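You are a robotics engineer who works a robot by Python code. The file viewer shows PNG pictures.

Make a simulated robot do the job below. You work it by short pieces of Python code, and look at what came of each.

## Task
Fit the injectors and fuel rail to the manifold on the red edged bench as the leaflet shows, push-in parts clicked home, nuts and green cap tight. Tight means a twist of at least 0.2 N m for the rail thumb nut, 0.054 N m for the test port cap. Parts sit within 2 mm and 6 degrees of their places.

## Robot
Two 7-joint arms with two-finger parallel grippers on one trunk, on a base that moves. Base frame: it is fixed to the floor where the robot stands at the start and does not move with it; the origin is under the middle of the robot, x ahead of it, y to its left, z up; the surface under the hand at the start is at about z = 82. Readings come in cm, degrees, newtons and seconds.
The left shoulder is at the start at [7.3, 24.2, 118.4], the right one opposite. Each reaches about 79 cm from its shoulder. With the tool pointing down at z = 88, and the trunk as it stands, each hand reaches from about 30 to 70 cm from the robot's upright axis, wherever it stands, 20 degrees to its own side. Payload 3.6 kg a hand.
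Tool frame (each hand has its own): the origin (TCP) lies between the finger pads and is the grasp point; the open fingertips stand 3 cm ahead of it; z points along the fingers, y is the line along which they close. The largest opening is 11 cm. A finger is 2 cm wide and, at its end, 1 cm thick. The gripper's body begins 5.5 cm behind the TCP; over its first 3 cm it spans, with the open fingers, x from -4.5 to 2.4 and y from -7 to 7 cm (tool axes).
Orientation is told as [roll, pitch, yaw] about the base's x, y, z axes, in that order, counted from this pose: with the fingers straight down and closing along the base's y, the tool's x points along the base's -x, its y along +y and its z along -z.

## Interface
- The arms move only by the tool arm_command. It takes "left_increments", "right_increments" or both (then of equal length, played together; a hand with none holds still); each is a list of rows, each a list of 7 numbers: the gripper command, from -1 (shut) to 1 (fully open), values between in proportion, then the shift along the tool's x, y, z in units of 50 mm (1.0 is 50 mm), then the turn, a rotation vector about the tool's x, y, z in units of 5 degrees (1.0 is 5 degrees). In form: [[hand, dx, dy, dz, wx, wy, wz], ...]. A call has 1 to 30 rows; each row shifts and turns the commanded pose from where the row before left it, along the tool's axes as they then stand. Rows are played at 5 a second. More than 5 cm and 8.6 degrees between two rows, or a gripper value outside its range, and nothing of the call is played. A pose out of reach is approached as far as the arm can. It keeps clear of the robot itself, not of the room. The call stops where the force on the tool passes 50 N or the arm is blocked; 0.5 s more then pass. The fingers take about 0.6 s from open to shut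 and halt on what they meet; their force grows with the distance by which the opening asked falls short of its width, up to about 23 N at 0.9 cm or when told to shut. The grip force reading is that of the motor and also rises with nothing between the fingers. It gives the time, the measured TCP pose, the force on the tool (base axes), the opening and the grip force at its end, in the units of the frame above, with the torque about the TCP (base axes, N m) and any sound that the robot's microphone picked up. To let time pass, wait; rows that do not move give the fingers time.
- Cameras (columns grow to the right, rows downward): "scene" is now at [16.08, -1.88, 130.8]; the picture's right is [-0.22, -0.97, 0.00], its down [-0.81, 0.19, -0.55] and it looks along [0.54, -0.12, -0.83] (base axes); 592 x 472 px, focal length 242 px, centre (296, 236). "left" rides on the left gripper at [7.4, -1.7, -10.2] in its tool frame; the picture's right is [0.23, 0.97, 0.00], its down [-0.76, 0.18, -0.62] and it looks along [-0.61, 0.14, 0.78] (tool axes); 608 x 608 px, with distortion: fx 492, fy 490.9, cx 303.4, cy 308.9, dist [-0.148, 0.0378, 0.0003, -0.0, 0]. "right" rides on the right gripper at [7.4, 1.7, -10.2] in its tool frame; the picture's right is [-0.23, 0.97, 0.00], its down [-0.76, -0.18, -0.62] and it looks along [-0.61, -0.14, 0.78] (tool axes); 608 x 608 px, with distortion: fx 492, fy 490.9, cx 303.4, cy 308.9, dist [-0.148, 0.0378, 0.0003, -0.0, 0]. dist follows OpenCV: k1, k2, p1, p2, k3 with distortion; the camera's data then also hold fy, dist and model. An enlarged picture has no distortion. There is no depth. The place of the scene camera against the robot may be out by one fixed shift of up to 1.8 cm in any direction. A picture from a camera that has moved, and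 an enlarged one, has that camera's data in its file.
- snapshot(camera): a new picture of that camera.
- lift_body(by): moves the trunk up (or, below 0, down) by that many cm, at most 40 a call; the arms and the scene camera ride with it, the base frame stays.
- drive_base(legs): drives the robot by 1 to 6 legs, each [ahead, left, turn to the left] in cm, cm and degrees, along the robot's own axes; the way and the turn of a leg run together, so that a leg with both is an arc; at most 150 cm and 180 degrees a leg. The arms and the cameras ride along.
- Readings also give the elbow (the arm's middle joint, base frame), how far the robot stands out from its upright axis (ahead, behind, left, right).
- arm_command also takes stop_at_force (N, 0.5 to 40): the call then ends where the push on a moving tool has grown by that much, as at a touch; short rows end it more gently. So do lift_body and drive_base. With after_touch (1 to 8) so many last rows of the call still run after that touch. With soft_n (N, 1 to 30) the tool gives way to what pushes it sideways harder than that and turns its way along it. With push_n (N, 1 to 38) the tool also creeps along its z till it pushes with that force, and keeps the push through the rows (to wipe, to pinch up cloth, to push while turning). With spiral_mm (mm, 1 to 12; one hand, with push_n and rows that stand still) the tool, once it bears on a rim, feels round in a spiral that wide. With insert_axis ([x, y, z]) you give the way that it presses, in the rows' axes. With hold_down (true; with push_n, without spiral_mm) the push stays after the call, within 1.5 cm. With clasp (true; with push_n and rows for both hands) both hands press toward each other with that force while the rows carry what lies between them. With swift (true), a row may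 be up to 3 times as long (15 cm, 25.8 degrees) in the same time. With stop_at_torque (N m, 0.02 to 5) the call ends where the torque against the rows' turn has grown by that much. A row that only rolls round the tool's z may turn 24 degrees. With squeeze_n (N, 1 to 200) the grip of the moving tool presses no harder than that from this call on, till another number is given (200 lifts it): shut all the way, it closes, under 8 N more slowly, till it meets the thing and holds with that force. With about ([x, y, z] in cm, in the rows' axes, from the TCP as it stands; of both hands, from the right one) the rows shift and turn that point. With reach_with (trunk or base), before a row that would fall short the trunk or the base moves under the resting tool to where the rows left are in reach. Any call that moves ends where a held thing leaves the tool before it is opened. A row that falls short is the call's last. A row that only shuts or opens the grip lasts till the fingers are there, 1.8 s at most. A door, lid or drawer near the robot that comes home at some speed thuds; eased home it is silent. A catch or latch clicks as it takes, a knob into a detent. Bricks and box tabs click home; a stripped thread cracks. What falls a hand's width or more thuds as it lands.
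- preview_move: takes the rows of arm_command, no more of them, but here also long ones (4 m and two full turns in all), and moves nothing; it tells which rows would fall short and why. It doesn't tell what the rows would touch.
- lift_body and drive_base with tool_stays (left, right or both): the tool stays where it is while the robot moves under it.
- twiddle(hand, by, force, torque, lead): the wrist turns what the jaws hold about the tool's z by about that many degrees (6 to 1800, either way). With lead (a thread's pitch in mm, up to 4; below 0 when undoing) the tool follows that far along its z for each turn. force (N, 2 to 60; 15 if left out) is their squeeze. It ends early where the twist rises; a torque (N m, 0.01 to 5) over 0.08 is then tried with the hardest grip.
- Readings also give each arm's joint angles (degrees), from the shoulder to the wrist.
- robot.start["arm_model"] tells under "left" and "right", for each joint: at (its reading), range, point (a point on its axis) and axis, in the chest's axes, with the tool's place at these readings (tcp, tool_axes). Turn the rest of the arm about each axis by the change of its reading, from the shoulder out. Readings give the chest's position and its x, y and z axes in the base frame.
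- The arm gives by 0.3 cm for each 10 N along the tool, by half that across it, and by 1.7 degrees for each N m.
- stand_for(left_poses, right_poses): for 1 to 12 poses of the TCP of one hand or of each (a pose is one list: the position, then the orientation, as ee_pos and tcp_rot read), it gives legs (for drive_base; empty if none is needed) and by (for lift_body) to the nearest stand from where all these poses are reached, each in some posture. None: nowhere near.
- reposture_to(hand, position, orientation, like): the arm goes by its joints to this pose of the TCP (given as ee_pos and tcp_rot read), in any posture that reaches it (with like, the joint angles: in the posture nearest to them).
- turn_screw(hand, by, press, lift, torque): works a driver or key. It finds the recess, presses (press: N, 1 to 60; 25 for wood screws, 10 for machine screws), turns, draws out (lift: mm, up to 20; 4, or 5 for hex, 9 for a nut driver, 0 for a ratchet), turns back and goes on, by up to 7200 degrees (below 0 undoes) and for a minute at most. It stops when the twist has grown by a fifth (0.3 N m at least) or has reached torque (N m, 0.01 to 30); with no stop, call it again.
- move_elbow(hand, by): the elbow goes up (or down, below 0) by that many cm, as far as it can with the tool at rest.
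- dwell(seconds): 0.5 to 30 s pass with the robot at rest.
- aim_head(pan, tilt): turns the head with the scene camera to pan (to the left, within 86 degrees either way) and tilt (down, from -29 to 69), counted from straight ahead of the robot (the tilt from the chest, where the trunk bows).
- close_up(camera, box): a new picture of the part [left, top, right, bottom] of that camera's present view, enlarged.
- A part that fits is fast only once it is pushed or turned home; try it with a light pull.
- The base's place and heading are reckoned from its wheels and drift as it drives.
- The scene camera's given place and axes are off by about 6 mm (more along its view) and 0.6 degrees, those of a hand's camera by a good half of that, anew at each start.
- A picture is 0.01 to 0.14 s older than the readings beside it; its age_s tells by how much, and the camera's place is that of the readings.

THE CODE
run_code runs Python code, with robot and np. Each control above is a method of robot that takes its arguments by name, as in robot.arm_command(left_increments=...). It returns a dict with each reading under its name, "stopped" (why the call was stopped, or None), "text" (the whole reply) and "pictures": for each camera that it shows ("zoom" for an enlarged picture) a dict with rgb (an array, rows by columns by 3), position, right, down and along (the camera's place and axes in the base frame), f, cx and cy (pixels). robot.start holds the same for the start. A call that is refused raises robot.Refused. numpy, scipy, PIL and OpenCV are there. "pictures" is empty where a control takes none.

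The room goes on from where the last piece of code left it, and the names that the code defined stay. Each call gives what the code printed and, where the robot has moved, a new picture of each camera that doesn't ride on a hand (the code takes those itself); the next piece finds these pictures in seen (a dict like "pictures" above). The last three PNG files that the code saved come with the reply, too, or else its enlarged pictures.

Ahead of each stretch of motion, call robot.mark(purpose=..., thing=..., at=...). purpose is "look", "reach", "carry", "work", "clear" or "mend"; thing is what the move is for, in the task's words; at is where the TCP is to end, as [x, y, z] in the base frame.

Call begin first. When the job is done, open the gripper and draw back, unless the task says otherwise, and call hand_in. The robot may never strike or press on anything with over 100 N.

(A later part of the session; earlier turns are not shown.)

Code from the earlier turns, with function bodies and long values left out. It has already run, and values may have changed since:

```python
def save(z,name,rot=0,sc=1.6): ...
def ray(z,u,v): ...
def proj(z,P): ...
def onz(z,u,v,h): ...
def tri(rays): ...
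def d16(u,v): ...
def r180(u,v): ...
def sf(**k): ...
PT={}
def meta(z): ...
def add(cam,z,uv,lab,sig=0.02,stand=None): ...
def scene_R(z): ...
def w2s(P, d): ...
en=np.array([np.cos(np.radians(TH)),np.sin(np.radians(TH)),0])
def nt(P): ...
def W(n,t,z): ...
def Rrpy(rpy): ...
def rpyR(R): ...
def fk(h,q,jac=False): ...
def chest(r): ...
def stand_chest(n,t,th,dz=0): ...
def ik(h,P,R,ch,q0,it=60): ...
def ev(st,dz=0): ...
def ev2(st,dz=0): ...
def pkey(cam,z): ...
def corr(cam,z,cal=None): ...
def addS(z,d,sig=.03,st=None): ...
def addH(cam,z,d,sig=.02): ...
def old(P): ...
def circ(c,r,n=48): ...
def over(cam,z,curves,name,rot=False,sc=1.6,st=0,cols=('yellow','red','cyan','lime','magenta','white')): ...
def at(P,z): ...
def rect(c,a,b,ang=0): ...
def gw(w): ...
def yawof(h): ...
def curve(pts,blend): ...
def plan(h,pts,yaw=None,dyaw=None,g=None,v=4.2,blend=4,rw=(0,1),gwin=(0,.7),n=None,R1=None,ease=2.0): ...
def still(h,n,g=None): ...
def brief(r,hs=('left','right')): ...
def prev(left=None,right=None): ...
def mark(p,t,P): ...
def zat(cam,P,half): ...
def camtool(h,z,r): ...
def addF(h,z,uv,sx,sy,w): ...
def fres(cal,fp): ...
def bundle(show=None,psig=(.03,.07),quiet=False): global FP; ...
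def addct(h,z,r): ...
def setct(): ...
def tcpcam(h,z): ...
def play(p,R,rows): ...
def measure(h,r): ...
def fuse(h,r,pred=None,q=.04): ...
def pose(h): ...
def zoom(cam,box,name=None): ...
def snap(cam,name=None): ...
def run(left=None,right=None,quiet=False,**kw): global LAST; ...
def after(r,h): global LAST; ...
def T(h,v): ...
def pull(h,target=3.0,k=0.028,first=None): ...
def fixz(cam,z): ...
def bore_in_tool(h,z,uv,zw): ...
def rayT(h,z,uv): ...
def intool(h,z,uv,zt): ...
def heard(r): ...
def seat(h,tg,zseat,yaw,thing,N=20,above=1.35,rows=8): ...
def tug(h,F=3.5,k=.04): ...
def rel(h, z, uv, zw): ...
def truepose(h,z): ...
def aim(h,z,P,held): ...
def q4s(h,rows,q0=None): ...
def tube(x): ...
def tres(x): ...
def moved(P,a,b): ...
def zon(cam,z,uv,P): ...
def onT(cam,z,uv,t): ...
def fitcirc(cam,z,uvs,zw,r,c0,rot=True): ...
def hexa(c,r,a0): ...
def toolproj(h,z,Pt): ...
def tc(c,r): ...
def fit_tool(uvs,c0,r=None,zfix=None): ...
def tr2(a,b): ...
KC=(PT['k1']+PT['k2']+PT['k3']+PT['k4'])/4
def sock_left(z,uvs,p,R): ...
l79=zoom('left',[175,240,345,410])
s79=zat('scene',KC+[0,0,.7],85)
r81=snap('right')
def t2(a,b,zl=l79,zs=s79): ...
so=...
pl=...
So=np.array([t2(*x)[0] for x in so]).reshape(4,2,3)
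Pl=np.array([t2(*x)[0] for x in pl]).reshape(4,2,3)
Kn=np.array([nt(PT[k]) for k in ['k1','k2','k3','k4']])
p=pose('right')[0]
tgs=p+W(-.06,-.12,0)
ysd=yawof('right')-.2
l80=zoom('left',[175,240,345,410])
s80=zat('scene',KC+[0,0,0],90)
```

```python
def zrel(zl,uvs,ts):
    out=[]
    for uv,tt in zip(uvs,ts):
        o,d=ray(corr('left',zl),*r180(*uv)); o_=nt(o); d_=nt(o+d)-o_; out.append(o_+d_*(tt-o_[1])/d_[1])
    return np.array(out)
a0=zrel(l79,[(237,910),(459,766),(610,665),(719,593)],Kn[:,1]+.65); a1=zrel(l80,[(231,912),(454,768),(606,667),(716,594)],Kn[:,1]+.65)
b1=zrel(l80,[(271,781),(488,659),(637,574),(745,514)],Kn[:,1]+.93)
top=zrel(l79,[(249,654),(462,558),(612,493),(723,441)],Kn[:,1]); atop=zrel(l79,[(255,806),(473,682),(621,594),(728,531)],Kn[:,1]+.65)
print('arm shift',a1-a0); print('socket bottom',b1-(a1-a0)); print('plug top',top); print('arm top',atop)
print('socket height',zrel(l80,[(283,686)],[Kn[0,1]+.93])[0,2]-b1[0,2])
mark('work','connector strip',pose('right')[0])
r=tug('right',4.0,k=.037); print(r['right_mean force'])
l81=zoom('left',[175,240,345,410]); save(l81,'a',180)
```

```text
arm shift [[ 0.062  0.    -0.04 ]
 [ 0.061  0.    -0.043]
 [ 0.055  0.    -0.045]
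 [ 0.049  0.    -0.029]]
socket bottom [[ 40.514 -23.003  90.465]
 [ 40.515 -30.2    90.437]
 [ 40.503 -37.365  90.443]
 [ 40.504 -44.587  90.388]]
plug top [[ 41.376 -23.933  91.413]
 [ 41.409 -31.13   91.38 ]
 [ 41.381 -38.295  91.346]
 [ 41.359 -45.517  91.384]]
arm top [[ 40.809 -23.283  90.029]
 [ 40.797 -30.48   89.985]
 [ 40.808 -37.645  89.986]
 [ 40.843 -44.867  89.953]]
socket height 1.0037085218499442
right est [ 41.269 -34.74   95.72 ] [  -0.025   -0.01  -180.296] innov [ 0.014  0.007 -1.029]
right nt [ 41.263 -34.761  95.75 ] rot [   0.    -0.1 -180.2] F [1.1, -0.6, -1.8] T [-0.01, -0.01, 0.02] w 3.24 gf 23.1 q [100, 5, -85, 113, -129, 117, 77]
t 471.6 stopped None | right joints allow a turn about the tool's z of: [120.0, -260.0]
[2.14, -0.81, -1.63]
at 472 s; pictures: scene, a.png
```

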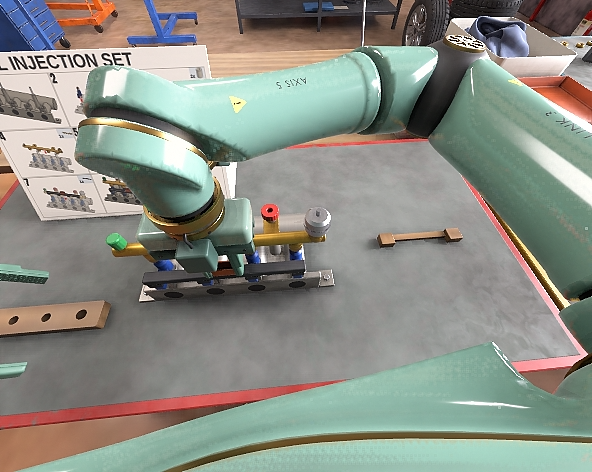

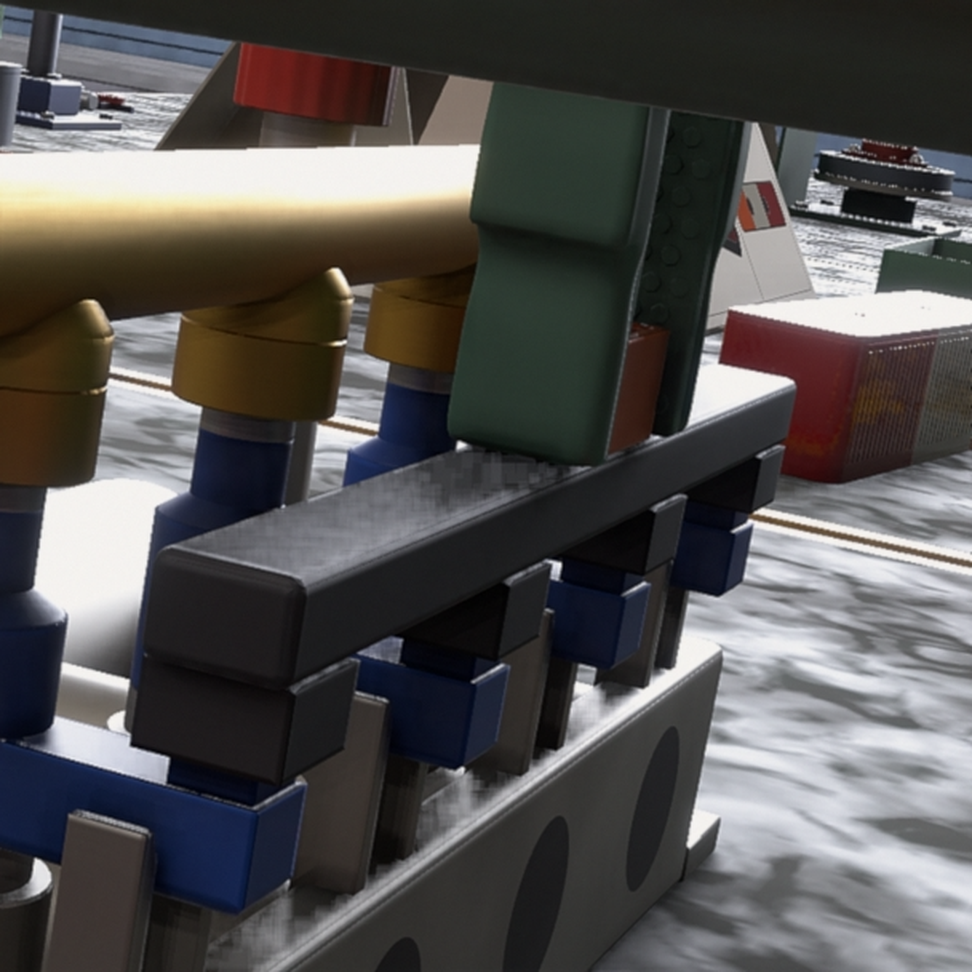

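```python
r=run(right=[[-1,0,0,-.14/5,0,0,0]]+still('right',2)); print(r['right_mean force'])
l82=zoom('left',[175,240,345,410]); save(l82,'a',180)
p=pose('right')[0]
Pe=W(46,-68,108)
rows=plan('right',[at(p,104),at(p+W(0,-3,0),110.5),W(43,-55,111),Pe],g=1.0,gwin=(.3,.9),blend=3); prev(right=rows)
```

```text
right est [ 41.257 -34.733  95.718] [  -0.022   -0.014 -180.257] innov None
right nt [ 41.265 -34.751  95.75 ] rot [   0.    -0.1 -180.2] F [2.4, -0.3, -8.0] T [0.01, 0.02, -0.01] w 3.24 gf 23.1 q [100, 5, -85, 113, -129, 117, 77]
t 472.3 stopped None | right joints allow a turn about the tool's z of: [120.0, -260.0]
[1.94, -0.94, -7.73]
13 rows: every row is in reach
at 472 s; pictures: scene, a.png
```

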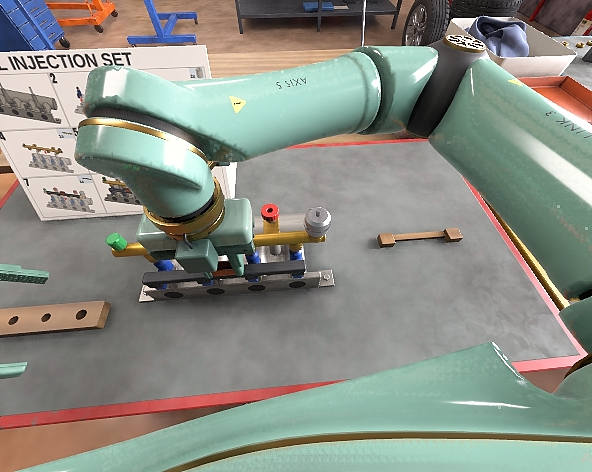

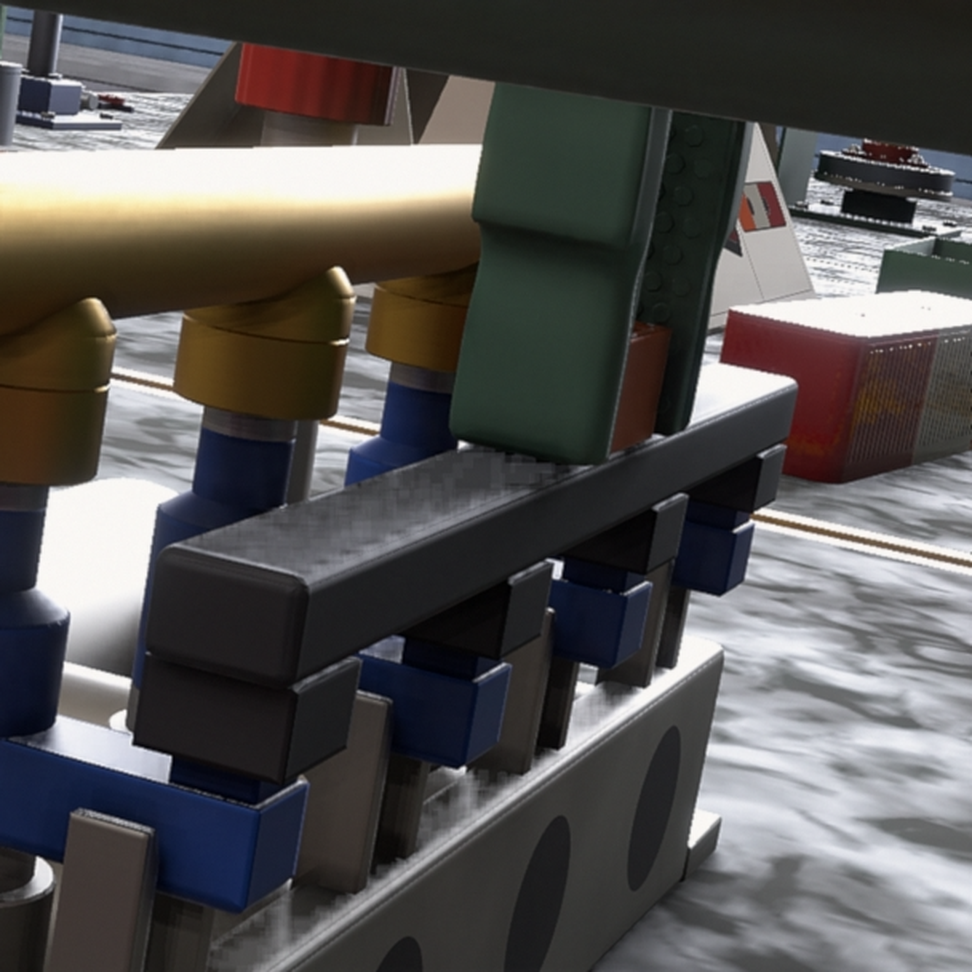

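```python
Pe=W(47,-68,108)
mark('clear','connector strip',Pe)
r=run(right=still('right',1,gw(4.4)),quiet=True); print(r['right_grip_width'],r['right_wrist_force'])
p=pose('right')[0]
rows=plan('right',[at(p,107.5),W(43,-50,109),Pe],g=1.0,gwin=(.3,.9),blend=3.5)
pv=robot.preview_move(right_increments=rows)['text']; print(pv)
if 'every row' in pv and r['right_grip_width']>4:
    r=run(right=rows)
    s83=zat('scene',W(44,-35,93),125); save(s83,'a')
    l83=zoom('left',[175,200,435,460]); save(l83,'b',180)
    s84=zoom('scene',[0,40,245,235]); save(s84,'c')
```

```text
4.45 [-0.2, -0.2, -0.4]
every row is in reach
right est [ 46.739 -68.207 108.11 ] [  -0.108    0.092 -180.513] innov [-0.207 -0.261  0.11 ]
right nt [ 46.695 -68.133 108.04 ] rot [  -0.1    0.1 -180.5] F [0.0, -0.5, -0.2] T [-0.01, 0.01, -0.01] w 10.99 gf 0.1 q [121, 72, -80, 131, -117, 136, 20]
t 476.7 stopped None | right joints allow a turn about the tool's z of: [170.0, -190.0]
at 477 s; pictures: scene, a.png, b.png, c.png
```

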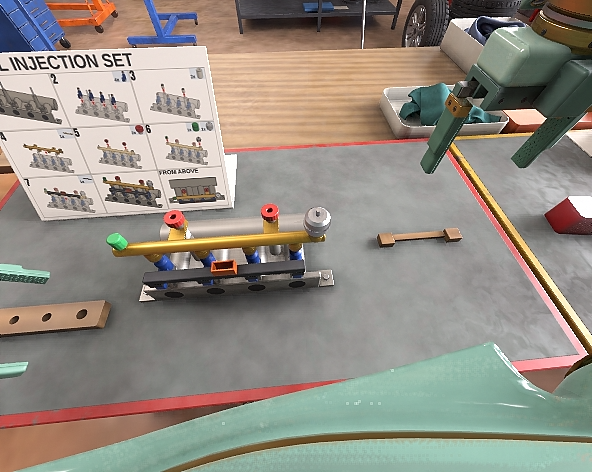

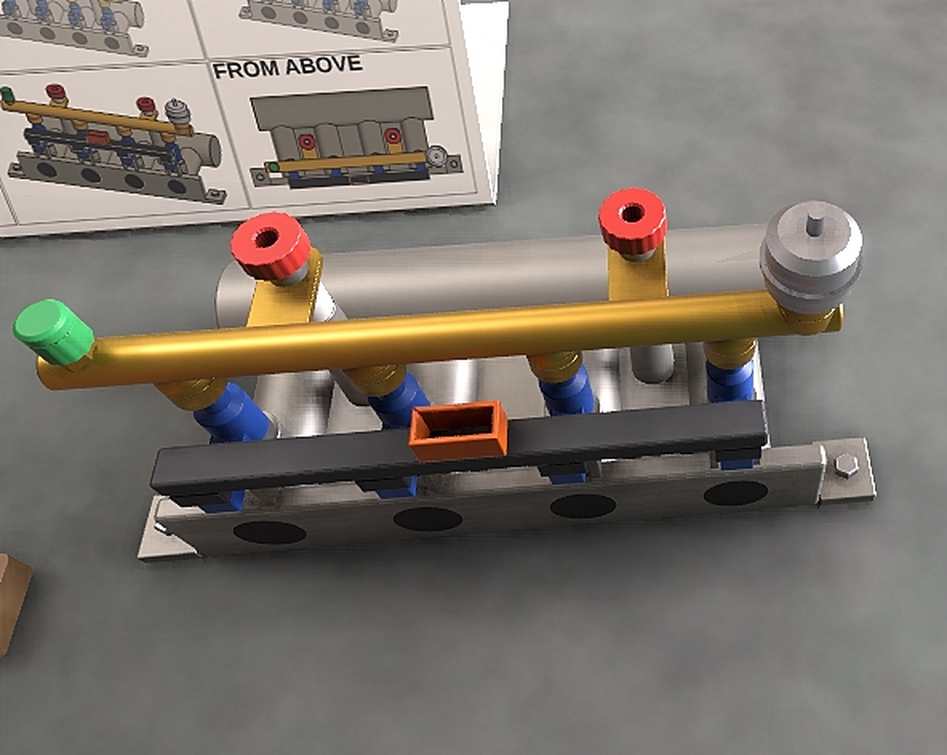

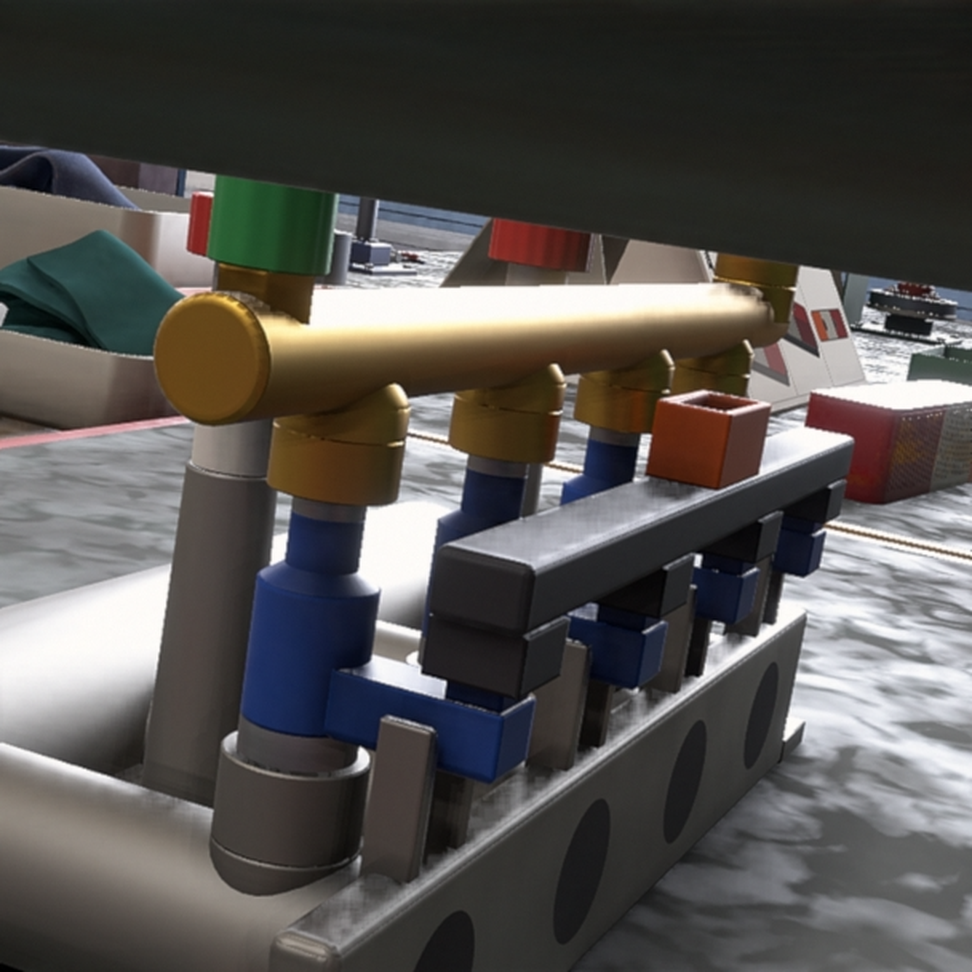

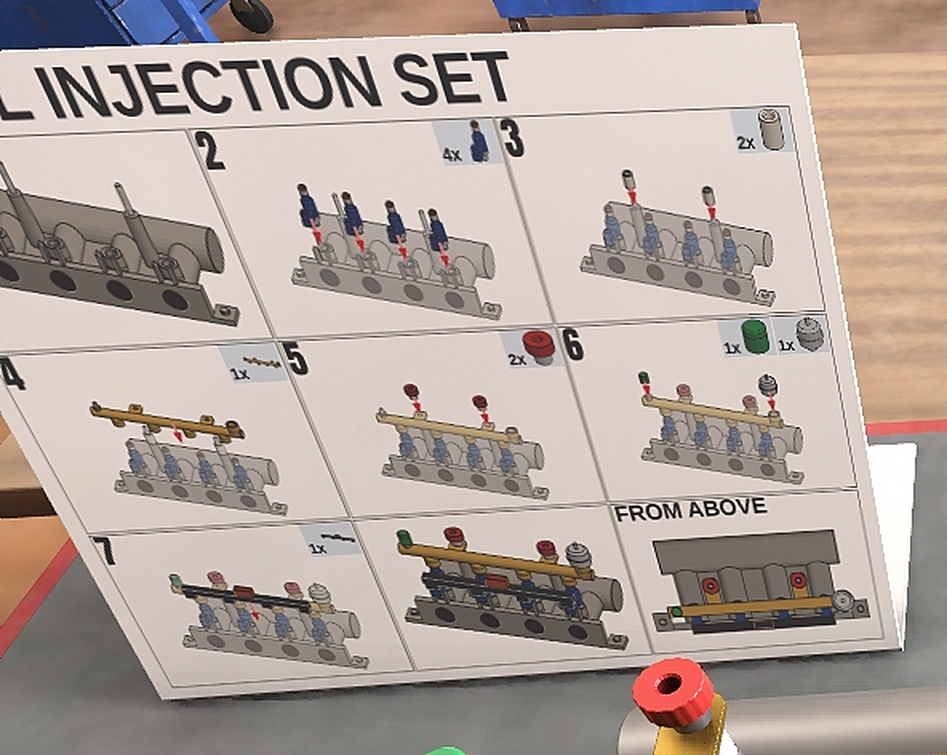

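Request:
hand_in()

```text
Handed in.
```

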